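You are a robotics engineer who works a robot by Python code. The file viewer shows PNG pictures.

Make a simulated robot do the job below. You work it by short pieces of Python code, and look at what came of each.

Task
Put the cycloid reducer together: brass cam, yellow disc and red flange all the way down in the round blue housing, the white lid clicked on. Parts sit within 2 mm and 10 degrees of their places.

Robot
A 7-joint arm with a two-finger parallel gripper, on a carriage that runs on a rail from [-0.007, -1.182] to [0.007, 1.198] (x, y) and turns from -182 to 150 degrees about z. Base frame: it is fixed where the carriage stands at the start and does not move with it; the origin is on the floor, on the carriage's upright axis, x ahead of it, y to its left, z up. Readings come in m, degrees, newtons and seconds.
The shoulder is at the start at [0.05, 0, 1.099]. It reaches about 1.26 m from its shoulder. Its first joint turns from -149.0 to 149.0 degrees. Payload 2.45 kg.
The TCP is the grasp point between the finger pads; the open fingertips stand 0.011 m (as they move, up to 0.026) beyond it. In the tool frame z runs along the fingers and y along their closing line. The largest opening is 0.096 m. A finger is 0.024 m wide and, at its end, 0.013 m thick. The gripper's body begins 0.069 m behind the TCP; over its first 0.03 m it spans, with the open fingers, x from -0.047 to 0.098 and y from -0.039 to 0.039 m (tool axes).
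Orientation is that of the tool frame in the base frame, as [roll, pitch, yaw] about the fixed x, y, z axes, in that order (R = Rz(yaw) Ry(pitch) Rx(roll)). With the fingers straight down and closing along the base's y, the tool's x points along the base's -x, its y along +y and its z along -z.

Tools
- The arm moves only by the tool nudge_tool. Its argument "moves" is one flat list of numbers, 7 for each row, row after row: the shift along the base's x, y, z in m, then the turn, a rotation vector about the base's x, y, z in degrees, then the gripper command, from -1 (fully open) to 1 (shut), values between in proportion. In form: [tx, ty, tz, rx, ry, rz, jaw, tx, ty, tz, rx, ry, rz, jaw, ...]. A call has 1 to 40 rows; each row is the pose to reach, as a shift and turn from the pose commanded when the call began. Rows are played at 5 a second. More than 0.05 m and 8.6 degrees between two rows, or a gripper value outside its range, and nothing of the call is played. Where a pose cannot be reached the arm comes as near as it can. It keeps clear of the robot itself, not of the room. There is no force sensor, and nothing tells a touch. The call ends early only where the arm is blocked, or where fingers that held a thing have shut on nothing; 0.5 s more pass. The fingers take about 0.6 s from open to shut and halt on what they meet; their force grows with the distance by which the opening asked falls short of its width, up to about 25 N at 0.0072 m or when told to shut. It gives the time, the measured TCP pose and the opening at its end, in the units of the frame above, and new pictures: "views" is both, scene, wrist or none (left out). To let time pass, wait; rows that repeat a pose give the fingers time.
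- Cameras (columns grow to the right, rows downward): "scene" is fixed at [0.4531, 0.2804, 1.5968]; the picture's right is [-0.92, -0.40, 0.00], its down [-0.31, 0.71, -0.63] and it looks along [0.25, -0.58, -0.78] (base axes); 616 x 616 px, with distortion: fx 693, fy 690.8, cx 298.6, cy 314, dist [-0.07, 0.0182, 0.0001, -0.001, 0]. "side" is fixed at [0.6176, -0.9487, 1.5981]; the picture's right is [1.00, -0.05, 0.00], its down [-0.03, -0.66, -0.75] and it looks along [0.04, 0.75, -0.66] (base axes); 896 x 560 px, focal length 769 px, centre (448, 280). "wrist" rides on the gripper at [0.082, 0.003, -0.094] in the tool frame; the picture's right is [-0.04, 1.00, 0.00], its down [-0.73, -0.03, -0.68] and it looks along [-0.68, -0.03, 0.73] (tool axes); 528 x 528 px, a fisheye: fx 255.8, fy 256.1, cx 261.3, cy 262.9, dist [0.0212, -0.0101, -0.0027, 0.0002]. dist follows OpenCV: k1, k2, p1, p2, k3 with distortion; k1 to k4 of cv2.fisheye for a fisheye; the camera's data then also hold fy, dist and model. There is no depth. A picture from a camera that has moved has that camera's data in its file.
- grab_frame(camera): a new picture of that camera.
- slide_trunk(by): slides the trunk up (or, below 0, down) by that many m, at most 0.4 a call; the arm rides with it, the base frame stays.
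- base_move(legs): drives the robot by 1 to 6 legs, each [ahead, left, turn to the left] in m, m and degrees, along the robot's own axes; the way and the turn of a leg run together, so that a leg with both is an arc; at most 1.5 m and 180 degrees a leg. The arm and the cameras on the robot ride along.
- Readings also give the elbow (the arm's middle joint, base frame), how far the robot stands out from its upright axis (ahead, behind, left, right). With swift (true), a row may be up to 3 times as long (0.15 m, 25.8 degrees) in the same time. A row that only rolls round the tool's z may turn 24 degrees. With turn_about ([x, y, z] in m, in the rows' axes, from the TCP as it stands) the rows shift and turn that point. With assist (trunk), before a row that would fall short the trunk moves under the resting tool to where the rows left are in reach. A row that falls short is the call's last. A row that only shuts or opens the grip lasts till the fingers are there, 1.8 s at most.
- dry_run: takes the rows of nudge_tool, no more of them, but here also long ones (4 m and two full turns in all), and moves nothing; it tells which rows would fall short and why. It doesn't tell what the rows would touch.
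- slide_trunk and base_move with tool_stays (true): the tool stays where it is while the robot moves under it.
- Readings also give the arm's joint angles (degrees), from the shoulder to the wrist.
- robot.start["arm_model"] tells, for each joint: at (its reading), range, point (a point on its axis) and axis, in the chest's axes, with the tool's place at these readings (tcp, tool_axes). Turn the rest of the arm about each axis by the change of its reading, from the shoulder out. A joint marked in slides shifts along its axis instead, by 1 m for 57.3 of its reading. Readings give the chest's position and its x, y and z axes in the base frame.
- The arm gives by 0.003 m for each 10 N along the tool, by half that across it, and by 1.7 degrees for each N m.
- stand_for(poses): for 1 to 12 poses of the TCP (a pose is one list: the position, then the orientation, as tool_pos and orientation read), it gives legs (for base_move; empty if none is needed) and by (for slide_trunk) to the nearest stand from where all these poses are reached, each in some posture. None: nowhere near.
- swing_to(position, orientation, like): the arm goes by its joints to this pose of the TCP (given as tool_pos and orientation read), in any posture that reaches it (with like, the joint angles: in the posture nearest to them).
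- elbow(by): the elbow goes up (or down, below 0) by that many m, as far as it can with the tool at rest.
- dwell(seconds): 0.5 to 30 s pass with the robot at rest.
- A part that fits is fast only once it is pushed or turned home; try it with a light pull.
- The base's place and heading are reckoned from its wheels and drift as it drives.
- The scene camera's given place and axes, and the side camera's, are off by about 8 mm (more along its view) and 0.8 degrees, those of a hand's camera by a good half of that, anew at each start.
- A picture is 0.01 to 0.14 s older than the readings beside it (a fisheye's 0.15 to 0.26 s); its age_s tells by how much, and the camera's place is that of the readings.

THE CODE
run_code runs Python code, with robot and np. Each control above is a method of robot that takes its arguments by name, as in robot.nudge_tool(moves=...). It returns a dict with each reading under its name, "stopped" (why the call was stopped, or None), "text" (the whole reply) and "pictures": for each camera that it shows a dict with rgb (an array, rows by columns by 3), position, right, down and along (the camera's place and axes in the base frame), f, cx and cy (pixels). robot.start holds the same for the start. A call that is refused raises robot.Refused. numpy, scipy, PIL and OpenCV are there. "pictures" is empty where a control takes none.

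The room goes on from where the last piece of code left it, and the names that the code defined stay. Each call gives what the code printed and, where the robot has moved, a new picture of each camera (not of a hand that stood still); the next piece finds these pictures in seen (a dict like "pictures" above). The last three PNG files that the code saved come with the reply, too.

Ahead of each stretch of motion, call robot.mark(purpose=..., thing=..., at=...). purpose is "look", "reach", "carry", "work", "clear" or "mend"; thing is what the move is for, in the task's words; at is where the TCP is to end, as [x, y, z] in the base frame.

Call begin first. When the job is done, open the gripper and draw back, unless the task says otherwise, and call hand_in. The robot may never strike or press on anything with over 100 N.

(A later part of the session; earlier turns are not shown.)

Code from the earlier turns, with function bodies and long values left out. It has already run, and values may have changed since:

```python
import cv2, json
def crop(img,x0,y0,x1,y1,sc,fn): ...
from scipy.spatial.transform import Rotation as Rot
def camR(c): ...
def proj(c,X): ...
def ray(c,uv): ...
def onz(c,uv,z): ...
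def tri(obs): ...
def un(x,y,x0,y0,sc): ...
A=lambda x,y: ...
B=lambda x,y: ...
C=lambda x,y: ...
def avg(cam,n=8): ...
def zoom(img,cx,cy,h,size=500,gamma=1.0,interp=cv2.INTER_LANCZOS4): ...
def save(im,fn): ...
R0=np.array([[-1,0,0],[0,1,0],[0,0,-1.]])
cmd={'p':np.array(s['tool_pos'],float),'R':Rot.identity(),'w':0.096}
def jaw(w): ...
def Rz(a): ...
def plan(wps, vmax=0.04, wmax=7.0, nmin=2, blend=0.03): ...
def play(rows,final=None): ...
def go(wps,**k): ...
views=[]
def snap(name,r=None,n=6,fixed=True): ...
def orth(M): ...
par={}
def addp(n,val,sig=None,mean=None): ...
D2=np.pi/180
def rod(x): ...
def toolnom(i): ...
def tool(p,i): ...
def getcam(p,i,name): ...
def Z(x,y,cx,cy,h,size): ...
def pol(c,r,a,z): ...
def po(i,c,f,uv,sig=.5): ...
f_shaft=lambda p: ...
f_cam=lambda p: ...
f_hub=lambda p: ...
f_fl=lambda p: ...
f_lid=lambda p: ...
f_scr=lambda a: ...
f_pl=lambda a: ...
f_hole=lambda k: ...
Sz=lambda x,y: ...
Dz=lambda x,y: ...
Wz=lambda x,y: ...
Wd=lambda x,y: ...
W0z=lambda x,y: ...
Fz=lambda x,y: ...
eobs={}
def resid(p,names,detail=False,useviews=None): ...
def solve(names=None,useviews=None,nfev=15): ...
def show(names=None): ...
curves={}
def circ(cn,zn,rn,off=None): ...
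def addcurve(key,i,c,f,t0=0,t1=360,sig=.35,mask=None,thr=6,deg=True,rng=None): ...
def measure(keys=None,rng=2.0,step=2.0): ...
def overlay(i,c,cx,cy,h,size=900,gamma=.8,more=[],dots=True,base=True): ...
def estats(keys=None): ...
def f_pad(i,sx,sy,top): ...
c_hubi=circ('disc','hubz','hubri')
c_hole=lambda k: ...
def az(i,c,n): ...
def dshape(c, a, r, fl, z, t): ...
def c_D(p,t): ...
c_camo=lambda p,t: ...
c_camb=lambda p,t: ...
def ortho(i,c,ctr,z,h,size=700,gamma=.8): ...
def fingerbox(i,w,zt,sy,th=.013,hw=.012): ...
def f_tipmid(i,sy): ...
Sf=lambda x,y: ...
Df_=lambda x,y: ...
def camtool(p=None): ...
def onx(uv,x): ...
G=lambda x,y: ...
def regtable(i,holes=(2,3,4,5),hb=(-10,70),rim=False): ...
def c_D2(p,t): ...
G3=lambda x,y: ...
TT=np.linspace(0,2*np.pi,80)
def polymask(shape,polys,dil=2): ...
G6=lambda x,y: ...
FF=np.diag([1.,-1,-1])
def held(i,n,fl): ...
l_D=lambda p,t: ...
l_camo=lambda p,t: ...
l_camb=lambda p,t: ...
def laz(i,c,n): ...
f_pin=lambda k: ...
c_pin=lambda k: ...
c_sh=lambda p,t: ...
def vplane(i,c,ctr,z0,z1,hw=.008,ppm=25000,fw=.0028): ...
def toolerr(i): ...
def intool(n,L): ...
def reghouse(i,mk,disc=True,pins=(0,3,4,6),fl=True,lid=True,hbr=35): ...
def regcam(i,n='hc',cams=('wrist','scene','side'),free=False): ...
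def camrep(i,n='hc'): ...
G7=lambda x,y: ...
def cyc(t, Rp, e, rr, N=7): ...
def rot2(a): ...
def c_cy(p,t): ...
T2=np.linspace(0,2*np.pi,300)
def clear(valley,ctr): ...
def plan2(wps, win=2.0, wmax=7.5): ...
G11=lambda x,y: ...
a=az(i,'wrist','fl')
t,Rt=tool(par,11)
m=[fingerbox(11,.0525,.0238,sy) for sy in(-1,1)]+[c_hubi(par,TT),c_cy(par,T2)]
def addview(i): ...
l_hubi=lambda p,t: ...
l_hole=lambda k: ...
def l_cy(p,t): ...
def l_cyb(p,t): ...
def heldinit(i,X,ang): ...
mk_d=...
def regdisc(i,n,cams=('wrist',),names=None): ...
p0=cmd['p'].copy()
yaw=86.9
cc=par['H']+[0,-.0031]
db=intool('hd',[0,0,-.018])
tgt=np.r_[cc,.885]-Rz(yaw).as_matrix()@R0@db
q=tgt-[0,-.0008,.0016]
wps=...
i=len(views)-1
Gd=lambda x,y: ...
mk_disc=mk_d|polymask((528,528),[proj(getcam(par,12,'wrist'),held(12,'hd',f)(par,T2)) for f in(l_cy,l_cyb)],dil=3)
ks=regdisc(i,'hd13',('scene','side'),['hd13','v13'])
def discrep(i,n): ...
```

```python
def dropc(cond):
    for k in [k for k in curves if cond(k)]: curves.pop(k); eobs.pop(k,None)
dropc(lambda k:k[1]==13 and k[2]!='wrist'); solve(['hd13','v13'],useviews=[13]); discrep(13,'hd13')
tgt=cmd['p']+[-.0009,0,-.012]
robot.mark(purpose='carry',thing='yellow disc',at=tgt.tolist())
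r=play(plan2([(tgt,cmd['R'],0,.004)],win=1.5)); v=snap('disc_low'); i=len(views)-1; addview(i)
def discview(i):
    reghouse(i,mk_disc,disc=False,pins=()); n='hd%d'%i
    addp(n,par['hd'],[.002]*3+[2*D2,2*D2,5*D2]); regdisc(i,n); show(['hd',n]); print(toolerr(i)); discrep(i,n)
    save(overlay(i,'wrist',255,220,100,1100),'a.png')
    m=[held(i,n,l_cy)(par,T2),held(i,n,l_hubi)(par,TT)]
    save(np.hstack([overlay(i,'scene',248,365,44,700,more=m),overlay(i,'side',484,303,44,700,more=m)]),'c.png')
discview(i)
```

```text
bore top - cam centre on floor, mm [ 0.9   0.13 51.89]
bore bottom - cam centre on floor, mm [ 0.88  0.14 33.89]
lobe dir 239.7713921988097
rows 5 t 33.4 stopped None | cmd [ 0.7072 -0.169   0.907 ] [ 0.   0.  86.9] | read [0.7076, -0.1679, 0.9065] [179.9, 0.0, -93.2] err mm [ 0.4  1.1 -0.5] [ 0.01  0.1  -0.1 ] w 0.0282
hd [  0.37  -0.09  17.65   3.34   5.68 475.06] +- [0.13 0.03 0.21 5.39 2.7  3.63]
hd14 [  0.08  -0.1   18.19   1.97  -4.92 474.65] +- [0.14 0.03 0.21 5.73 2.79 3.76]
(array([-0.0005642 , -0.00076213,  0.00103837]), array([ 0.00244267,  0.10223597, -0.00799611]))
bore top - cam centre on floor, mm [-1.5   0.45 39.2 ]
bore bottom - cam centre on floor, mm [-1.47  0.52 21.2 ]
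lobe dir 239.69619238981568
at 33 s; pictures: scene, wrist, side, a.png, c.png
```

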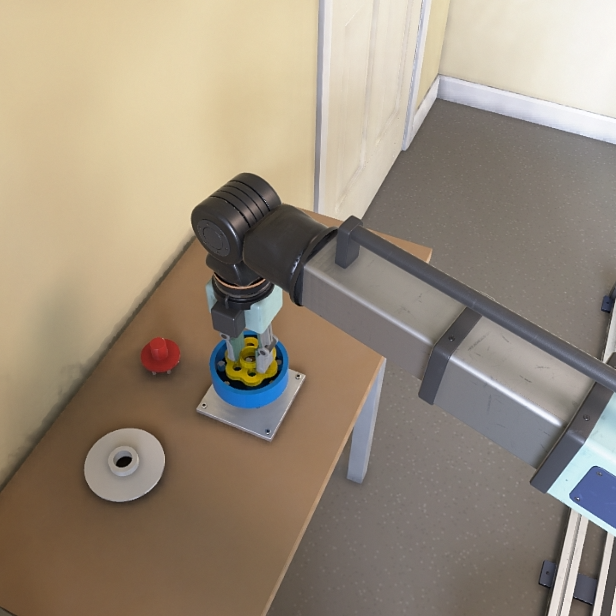

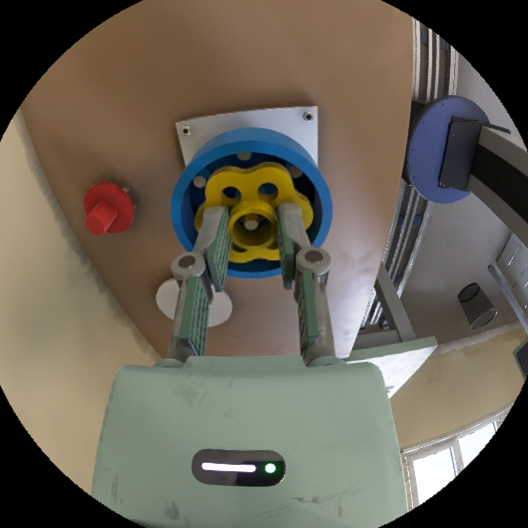

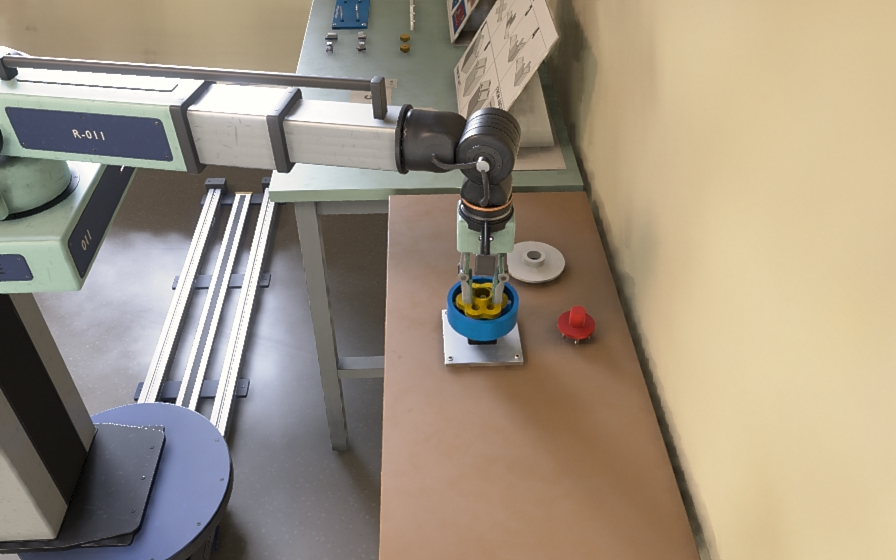

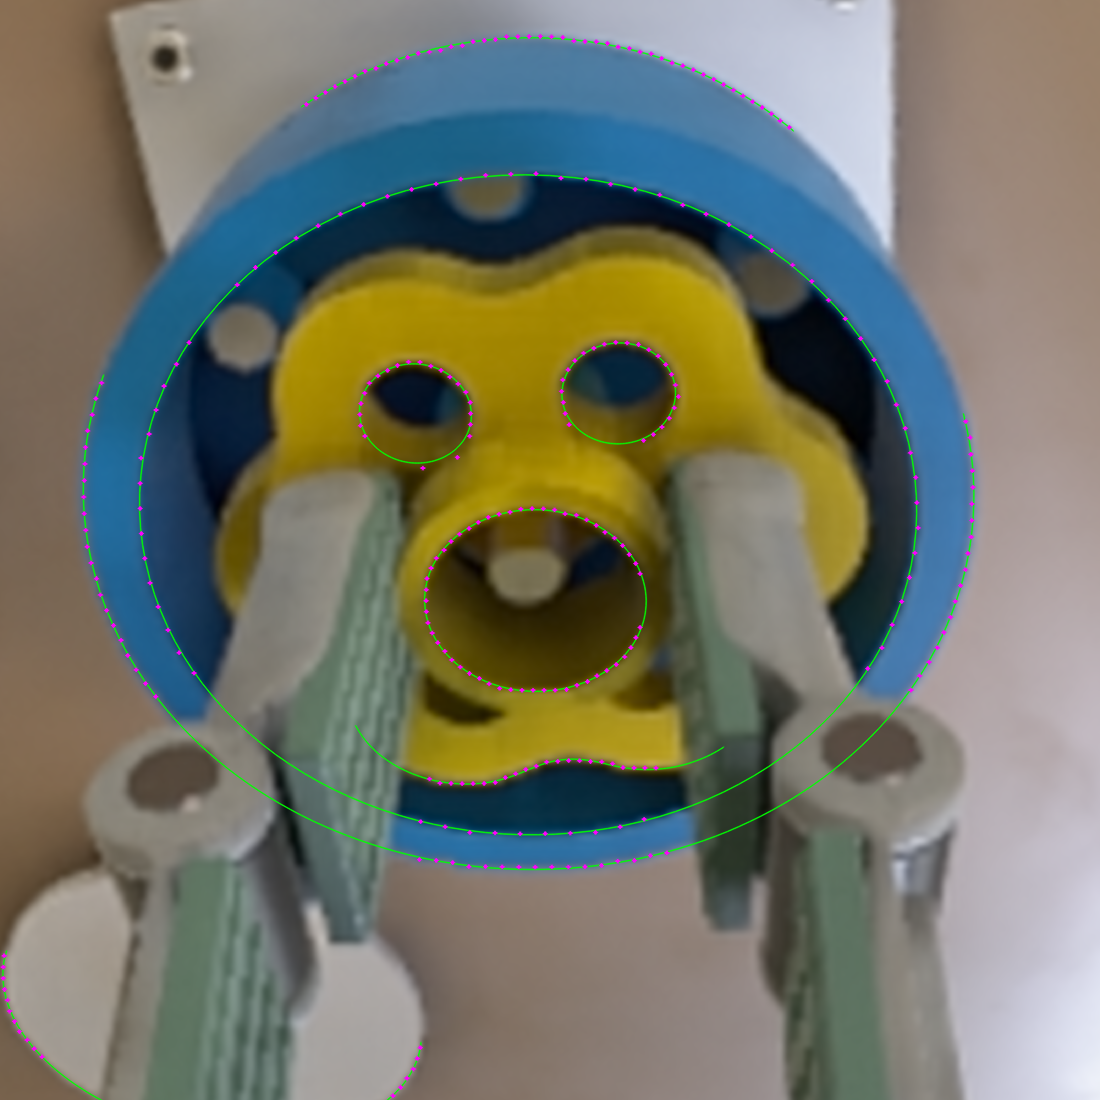

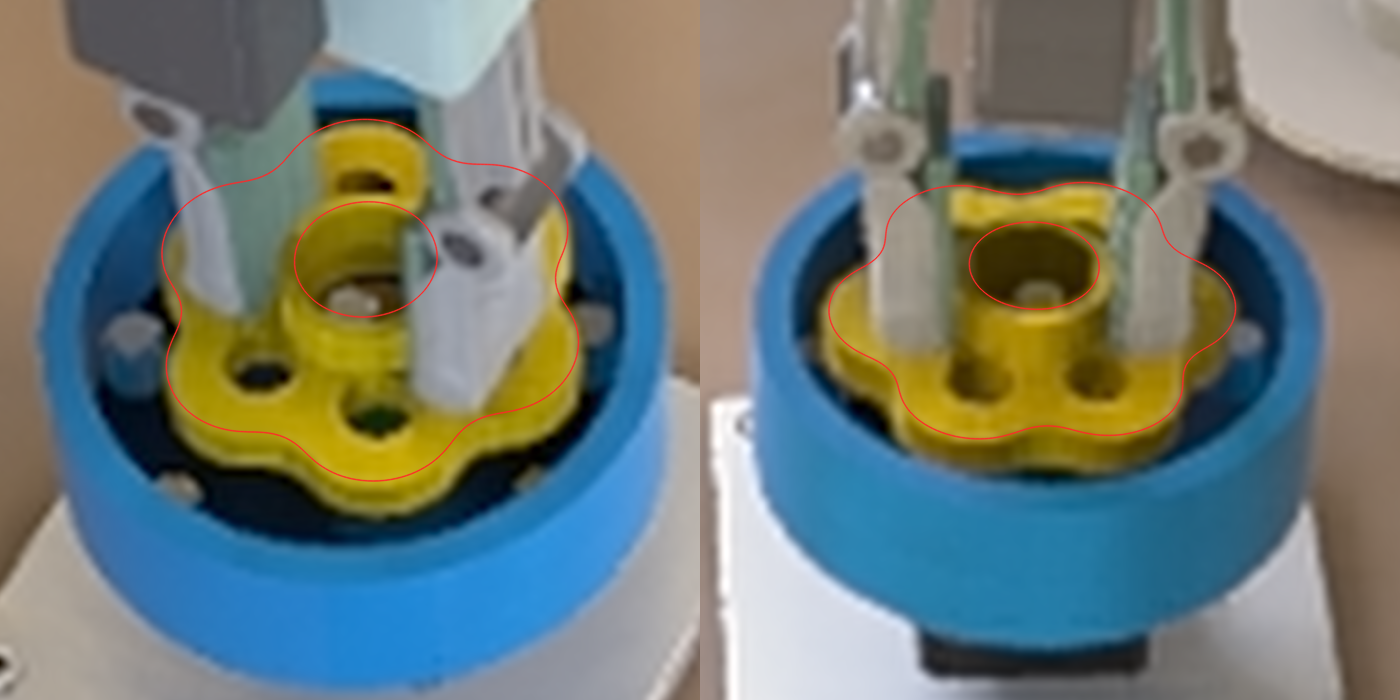

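```python
p0=cmd['p'].copy(); tgt=np.array([.70835,-.1694,p0[2]-.0078])
robot.mark(purpose='carry',thing='yellow disc',at=tgt.tolist())
r=play(plan2([([tgt[0],tgt[1],p0[2]-.001],cmd['R'],0,.0012),(tgt,cmd['R'],0,.002)],win=1.0)); v=snap('disc_in1'); i=len(views)-1; addview(i); discview(i)
```

```text
rows 6 t 34.8 stopped None | cmd [ 0.7084 -0.1694  0.8992] [ 0.   0.  86.9] | read [0.7092, -0.169, 0.8991] [179.9, 0.0, -93.2] err mm [ 0.9  0.4 -0.1] [ 0.01  0.1  -0.1 ] w 0.0282
hd [  0.37  -0.09  17.65   3.34   5.68 475.06] +- [0.13 0.03 0.21 5.39 2.7  3.63]
hd15 [  0.05  -0.11  18.23   2.64  -5.17 476.12] +- [0.13 0.03 0.21 5.71 2.76 3.73]
(array([-0.00033502, -0.00094843,  0.00276216]), array([ 0.04904183,  0.11607709, -0.01825087]))
bore top - cam centre on floor, mm [-0.14 -0.1  33.09]
bore bottom - cam centre on floor, mm [-0.1  -0.01 15.09]
lobe dir 239.60142705593455
at 35 s; pictures: scene, wrist, side, a.png, c.png
```

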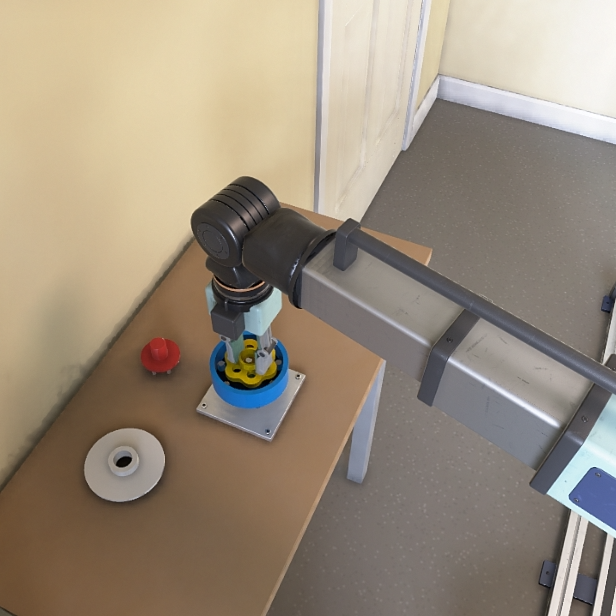

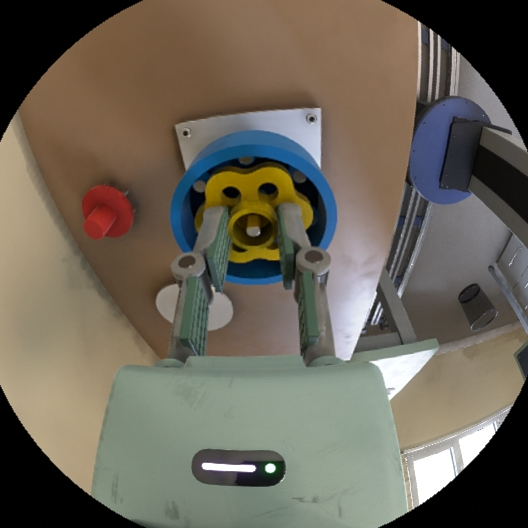

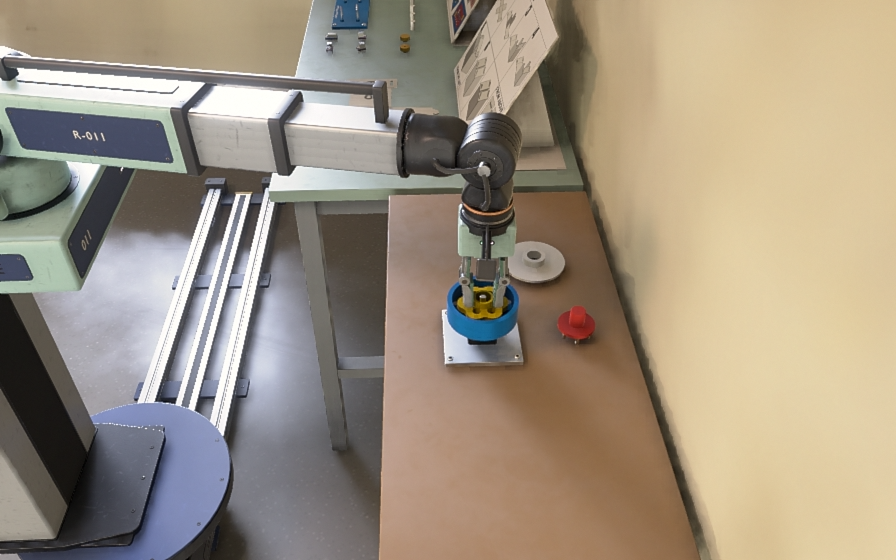

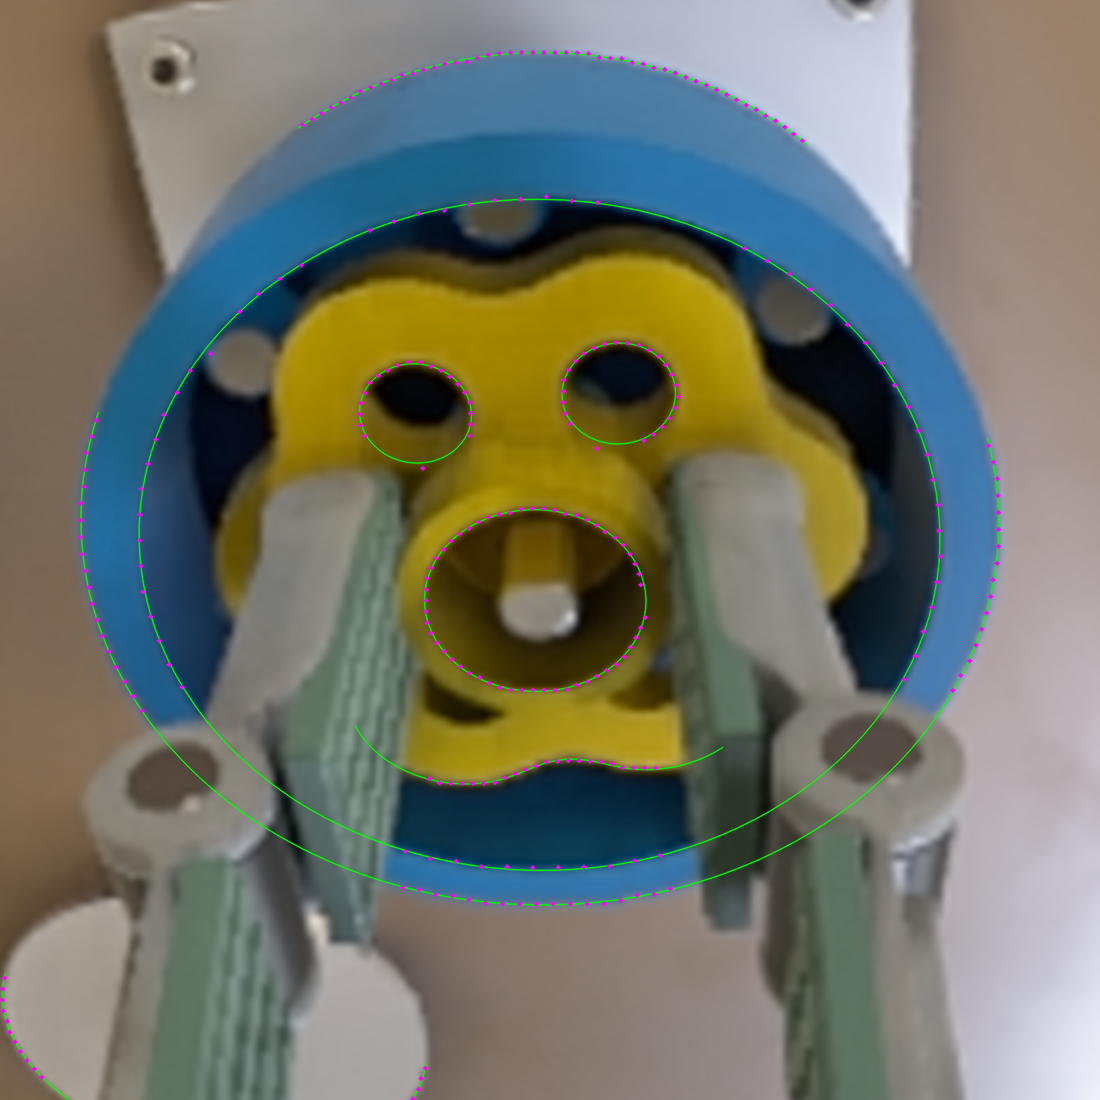

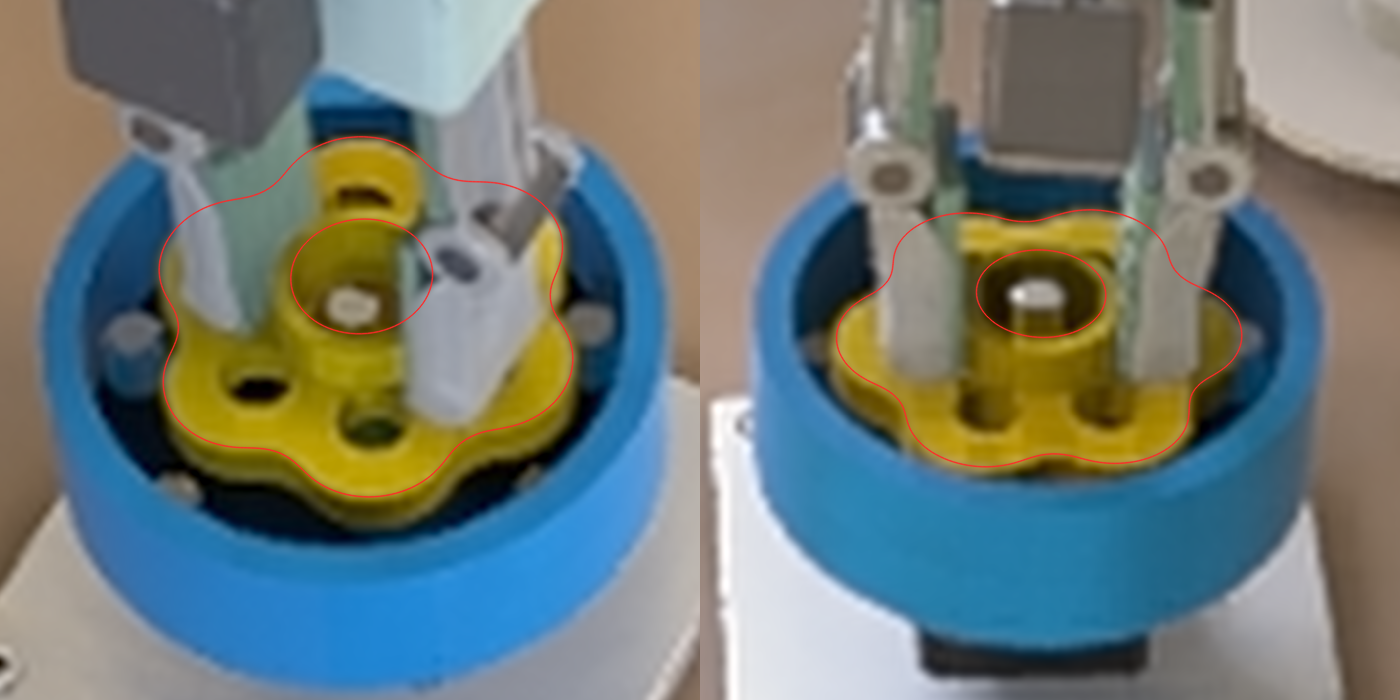

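```python
tgt=cmd['p']+[0,0,-.0162]
robot.mark(purpose='carry',thing='yellow disc',at=tgt.tolist())
r=play(plan2([(tgt,cmd['R'],0,.0025)],win=1.5)); v=snap('disc_in2'); i=len(views)-1; addview(i); discview(i)
```

```text
rows 8 t 36.4 stopped None | cmd [ 0.7084 -0.1694  0.883 ] [ 0.   0.  86.9] | read [0.7078, -0.1693, 0.8852] [179.9, 0.0, -93.2] err mm [-0.6  0.1  2.2] [ 0.01  0.1  -0.1 ] w 0.0282
hd [  0.37  -0.09  17.65   3.34   5.68 475.06] +- [0.13 0.03 0.21 5.39 2.7  3.63]
hd16 [ -1.05  -0.49  20.31 -26.69 -15.52 471.63] +- [0.17 0.05 0.28 6.95 3.31 4.21]
(array([-0.00024077, -0.00105085,  0.00334258]), array([ 0.01661155,  0.13391098, -0.02139136]))
bore top - cam centre on floor, mm [ 0.38  0.86 15.38]
bore bottom - cam centre on floor, mm [-0.04  1.27 -2.61]
lobe dir 239.845456544829
at 36 s; pictures: scene, wrist, side, a.png, c.png
```

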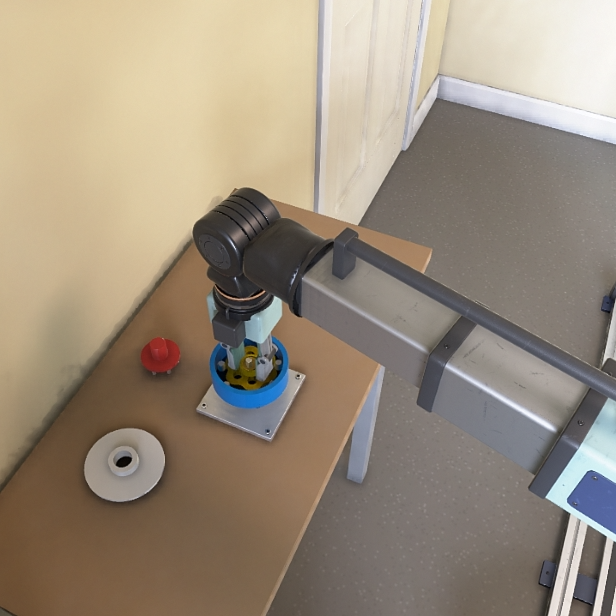

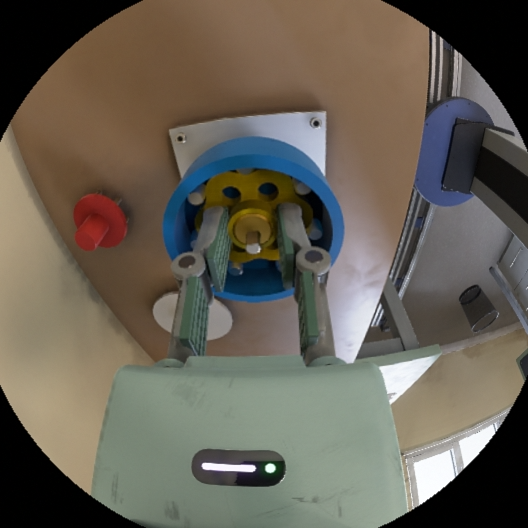

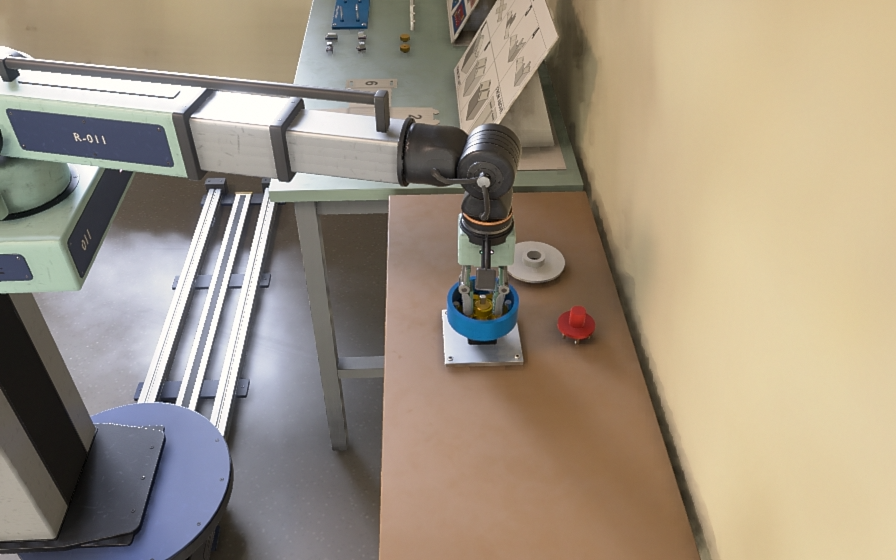

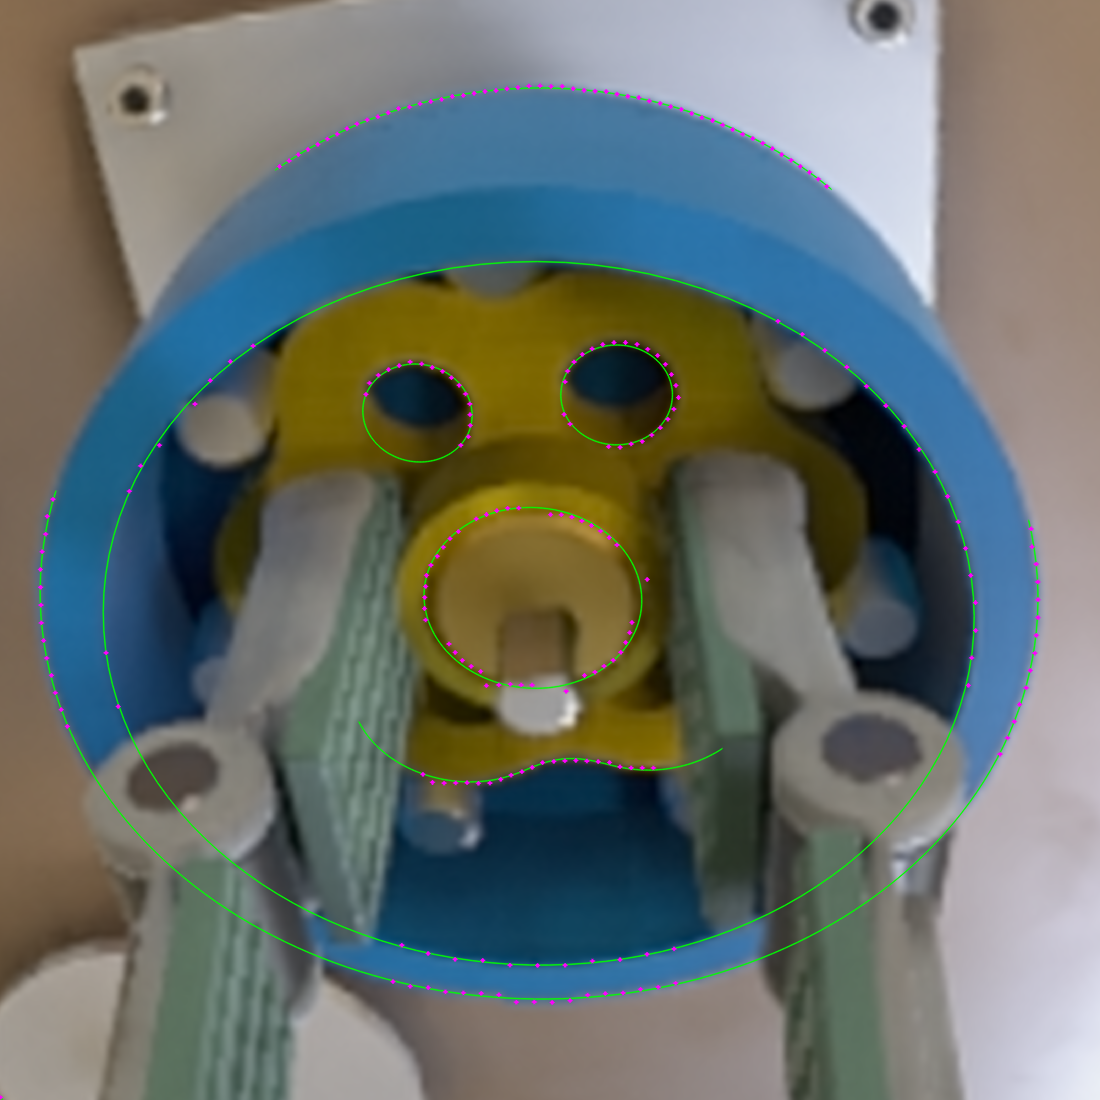

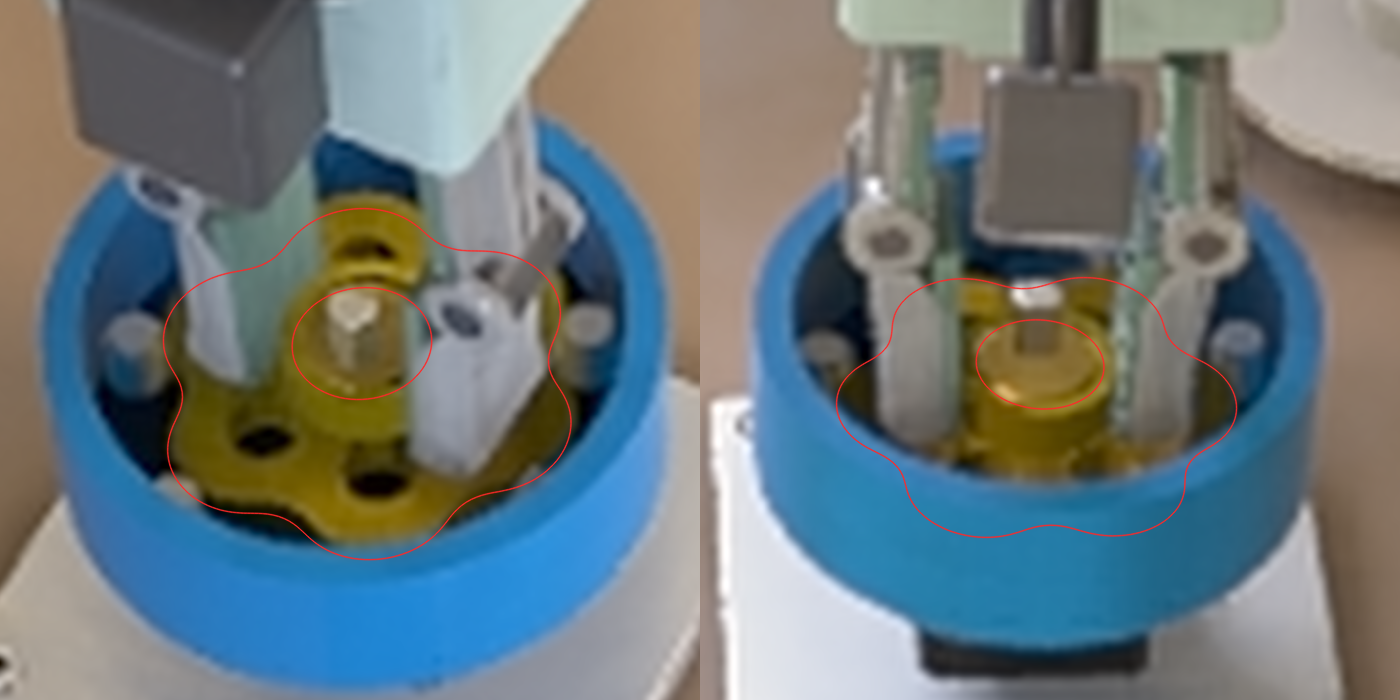

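```python
dropc(lambda k:k[1]==16 and k[0] in('hubi','hole0','hole1','cy'))
discrep(16,'hd15')
show(['fl','flz','flpz','flpr','tz','lid','lidz','lidhz'])
ims=[]
for i_,c,h in[(0,'side',26),(0,'scene',26),(5,'wrist',28),(11,'wrist',34),(9,'wrist',40),(16,'wrist',40)]:
    u=proj(getcam(par,i_,c),np.r_[par['fl'],.815])[0]; ims.append(zoom(views[i_][c]['img'],u[0],u[1],h,600,.7))
save(np.vstack([np.hstack(ims[:3]),np.hstack(ims[3:])]),'a.png')
# unwrap the pin cylinder
def unwrap(i,c,ctr,R,z0,z1):
    cam=getcam(par,i,c); A_=np.arange(0,360,.25)*D2; zs=np.linspace(z1,z0,170); a,z=np.meshgrid(A_,zs)
    uv=proj(cam,np.c_[ctr[0]+R*np.cos(a.ravel()),ctr[1]+R*np.sin(a.ravel()),z.ravel()]).reshape(*a.shape,2).astype(np.float32)
    o=cv2.remap(views[i][c]['img'],uv[...,0],uv[...,1],cv2.INTER_LANCZOS4); o=(255*(np.clip(o,0,255)/255)**.65).astype(np.uint8)
    for d in range(0,360,10): cv2.line(o,(d*4,160 if d%30 else 150),(d*4,169),(0,255,0),1)
    for d in range(0,360,30): cv2.putText(o,str(d),(d*4+2,160),0,.4,(0,255,0))
    return o
save(np.vstack([unwrap(i_,c,par['fl'],.0206,.793,.817) for i_,c in[(0,'side'),(0,'scene'),(1,'wrist'),(5,'wrist'),(11,'wrist'),(9,'wrist')]]),'b.png')
```

```text
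bore top - cam centre on floor, mm [-0.05 -0.21 17.47]
bore bottom - cam centre on floor, mm [-0.02 -0.13 -0.53]
lobe dir 239.59833215051896
fl [ 846.67 -162.49] +- [0.59 0.64]
flz [843.48] +- [0.92]
flpz [818.98] +- [0.8]
flpr [26.77] +- [0.13]
tz [797.04] +- [0.76]
lid [805.62  -4.79] +- [0.74 0.85]
lidz [807.6] +- [0.81]
lidhz [818.57] +- [1.08]
at 36 s; pictures: a.png, b.png
```

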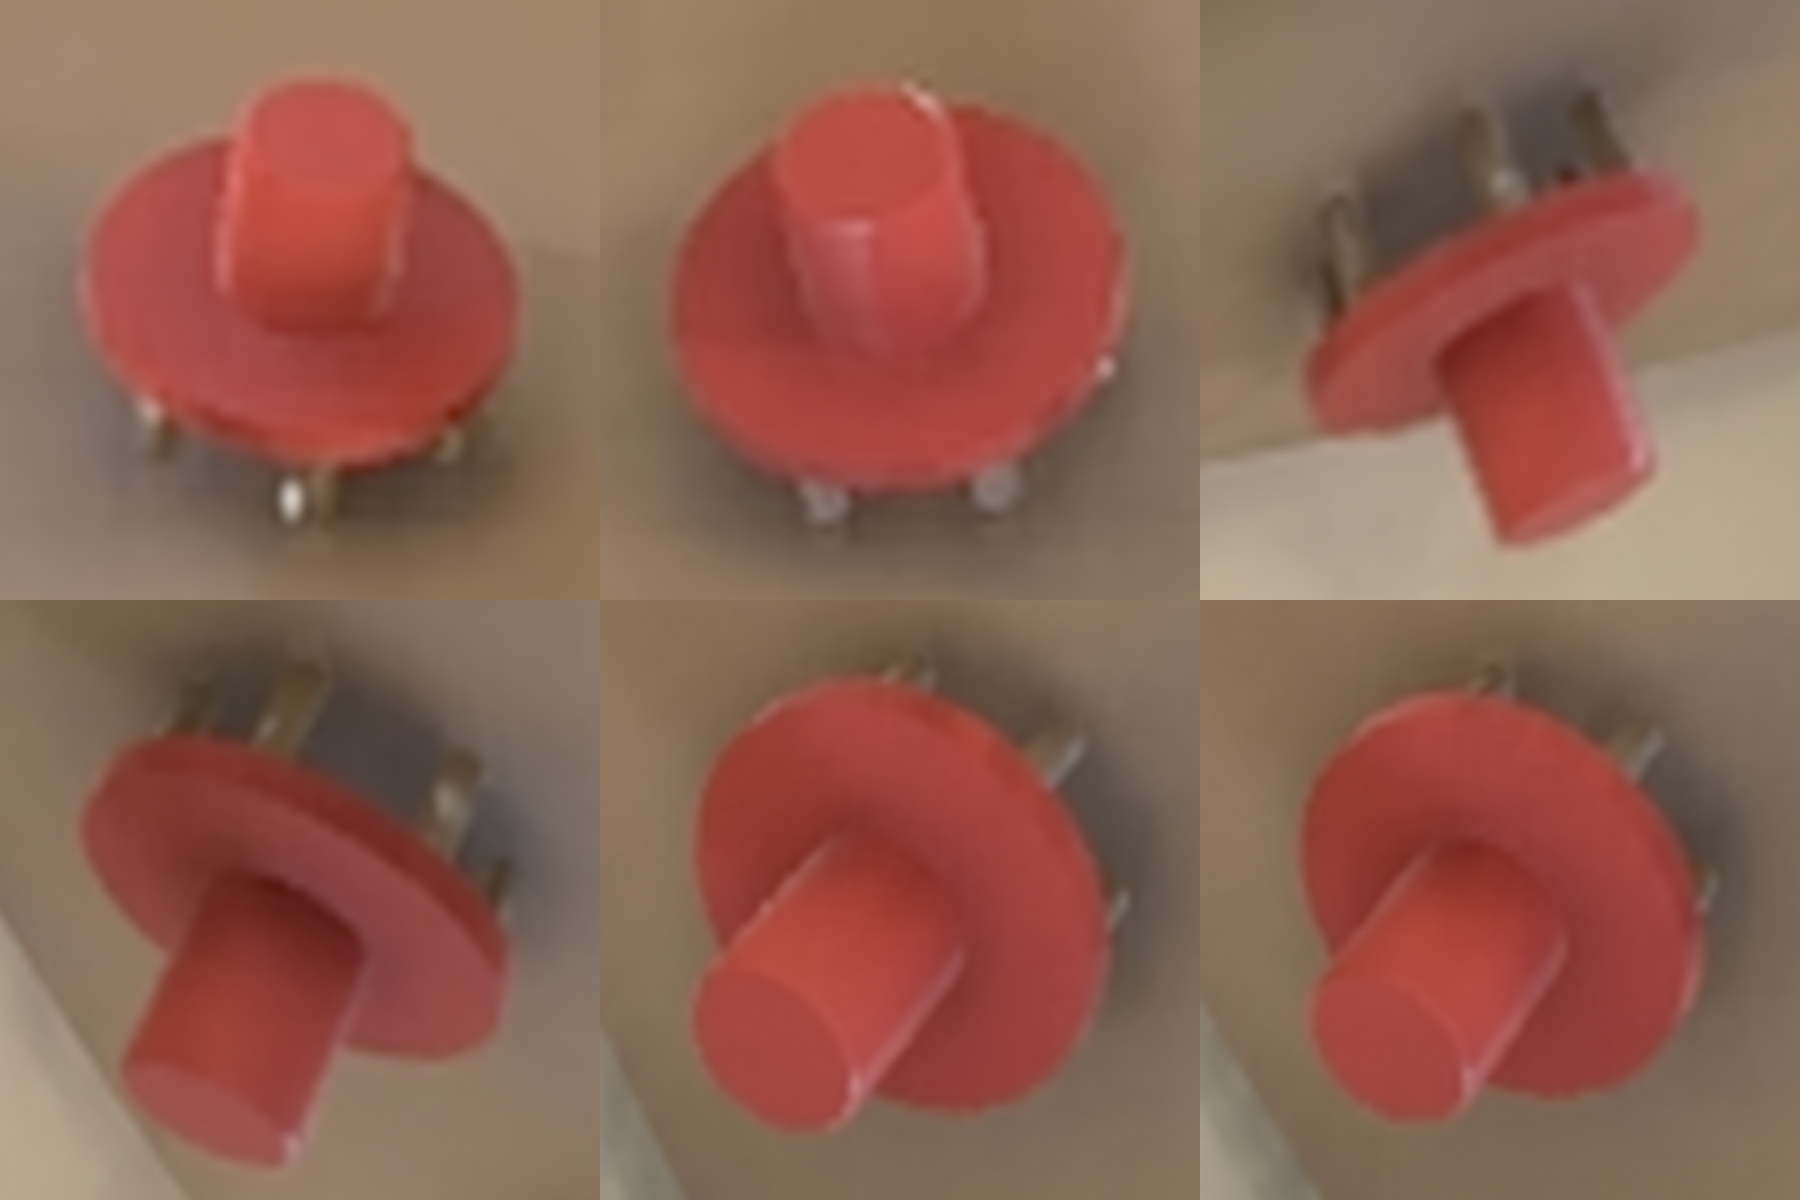

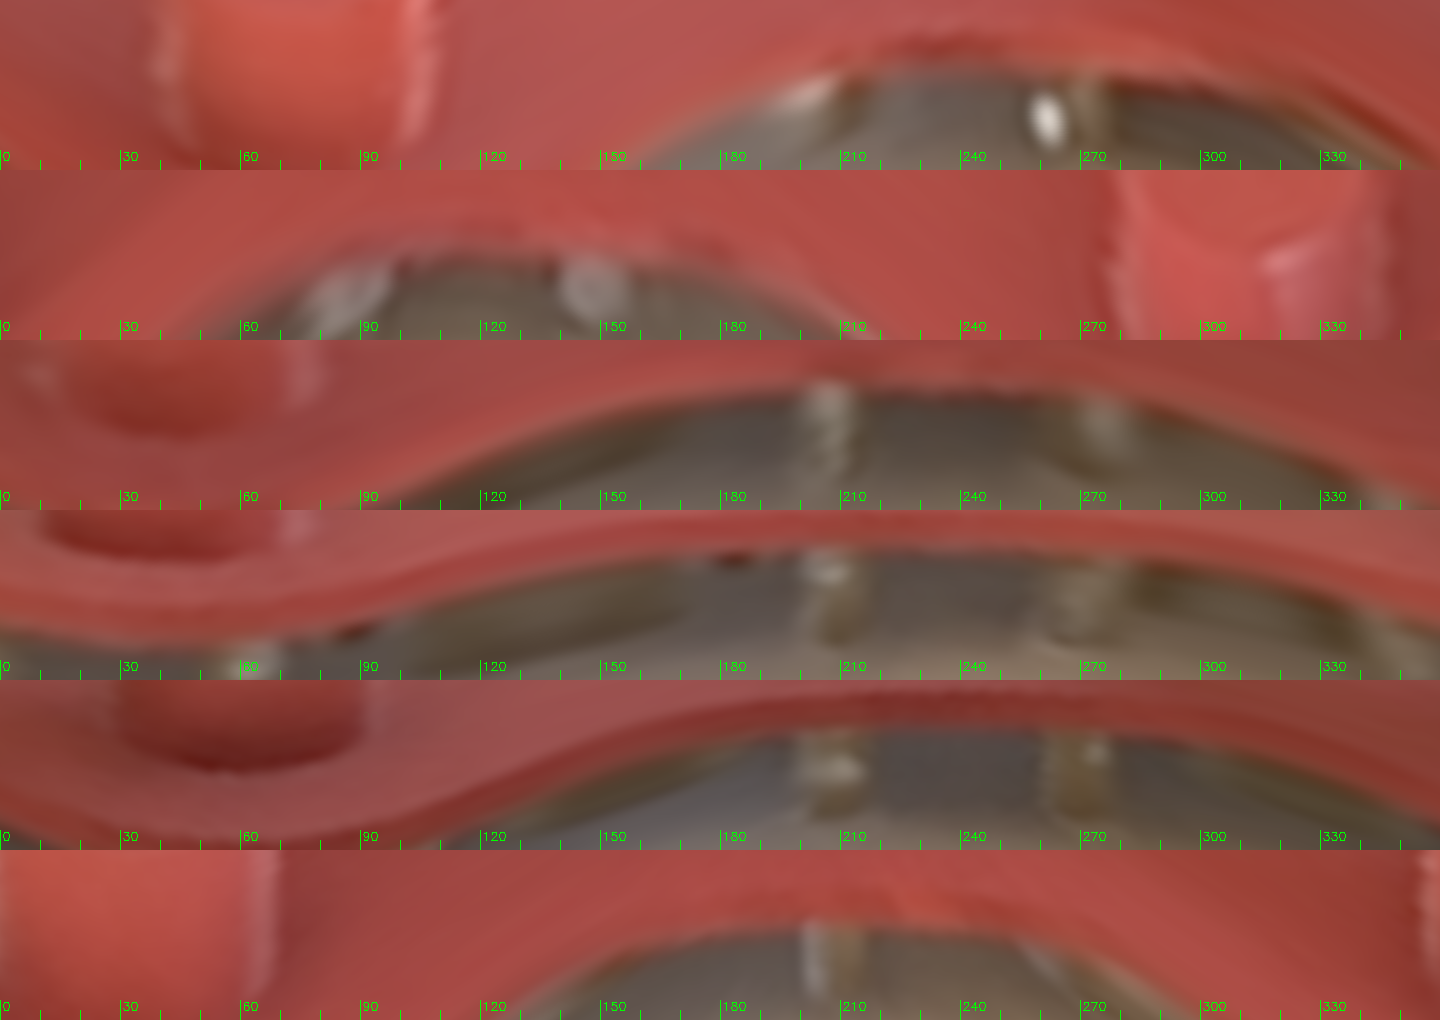

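```python
p0=cmd['p'].copy()
robot.mark(purpose='clear',thing='yellow disc',at=(p0+[0,0,.044]).tolist())
cmd['w']=.035
r=play(np.vstack([[0,0,0,0,0,0,jaw(.035)],plan2([(p0+[0,0,.016],cmd['R'],.035,.005),(p0+[0,0,.044],cmd['R'],.035,.011)],win=1.5)]))
v=snap('disc_done'); addview(len(views)-1)
tgt=np.r_[par['fl'],.880]; q=tgt-[0,-.0008,.0018]
robot.mark(purpose='reach',thing='red flange',at=tgt.tolist())
r=play(plan2([([.815,q[1]-.002,.925],Rz(88.5),.05,.025),([q[0],q[1],.902],Rz(88.5),.05,.015),(q,Rz(88.5),.05,.009)]))
v=snap('fl_hover'); i=len(views)-1; addview(i); print(i)
addp('fla',28.5*D2); addp('flr',.0105); addp('fpr',.0025)
m=[pol(par['fl'],par['flpr'][0],TT,par['flpz'][0]),pol(par['fl'],.0105,TT,par['flz'][0])]
save(overlay(i,'wrist',255,220,70,1000,more=m),'a.png')
m=[pol(pol(cc,par['holeC'][0],(59.7+60*k)*D2,0)[0],par['holer'][0],TT,.8583) for k in range(6)]
save(np.hstack([overlay(i,'scene',248,367,42,600,more=m),overlay(i,'side',484,305,42,600,more=m),overlay(i-1,'wrist',255,200,70,600,more=m)]),'c.png')
```

```text
rows 9 t 38.9 stopped None | cmd [ 0.7084 -0.1694  0.927 ] [ 0.   0.  86.9] | read [0.7091, -0.1683, 0.9269] [-180.0, 0.0, -93.2] err mm [ 0.7  1.1 -0.1] [-0.  -0.  -0.1] w 0.0357
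rows 12 t 41.7 stopped None | cmd [ 0.8467 -0.1617  0.8782] [ 0.   0.  88.5] | read [0.8474, -0.1598, 0.8778] [-179.8, 0.2, -91.8] err mm [ 0.7  1.9 -0.4] [ 0.19 -0.21 -0.3 ] w 0.0509
18
at 42 s; pictures: scene, wrist, side, a.png, c.png
```

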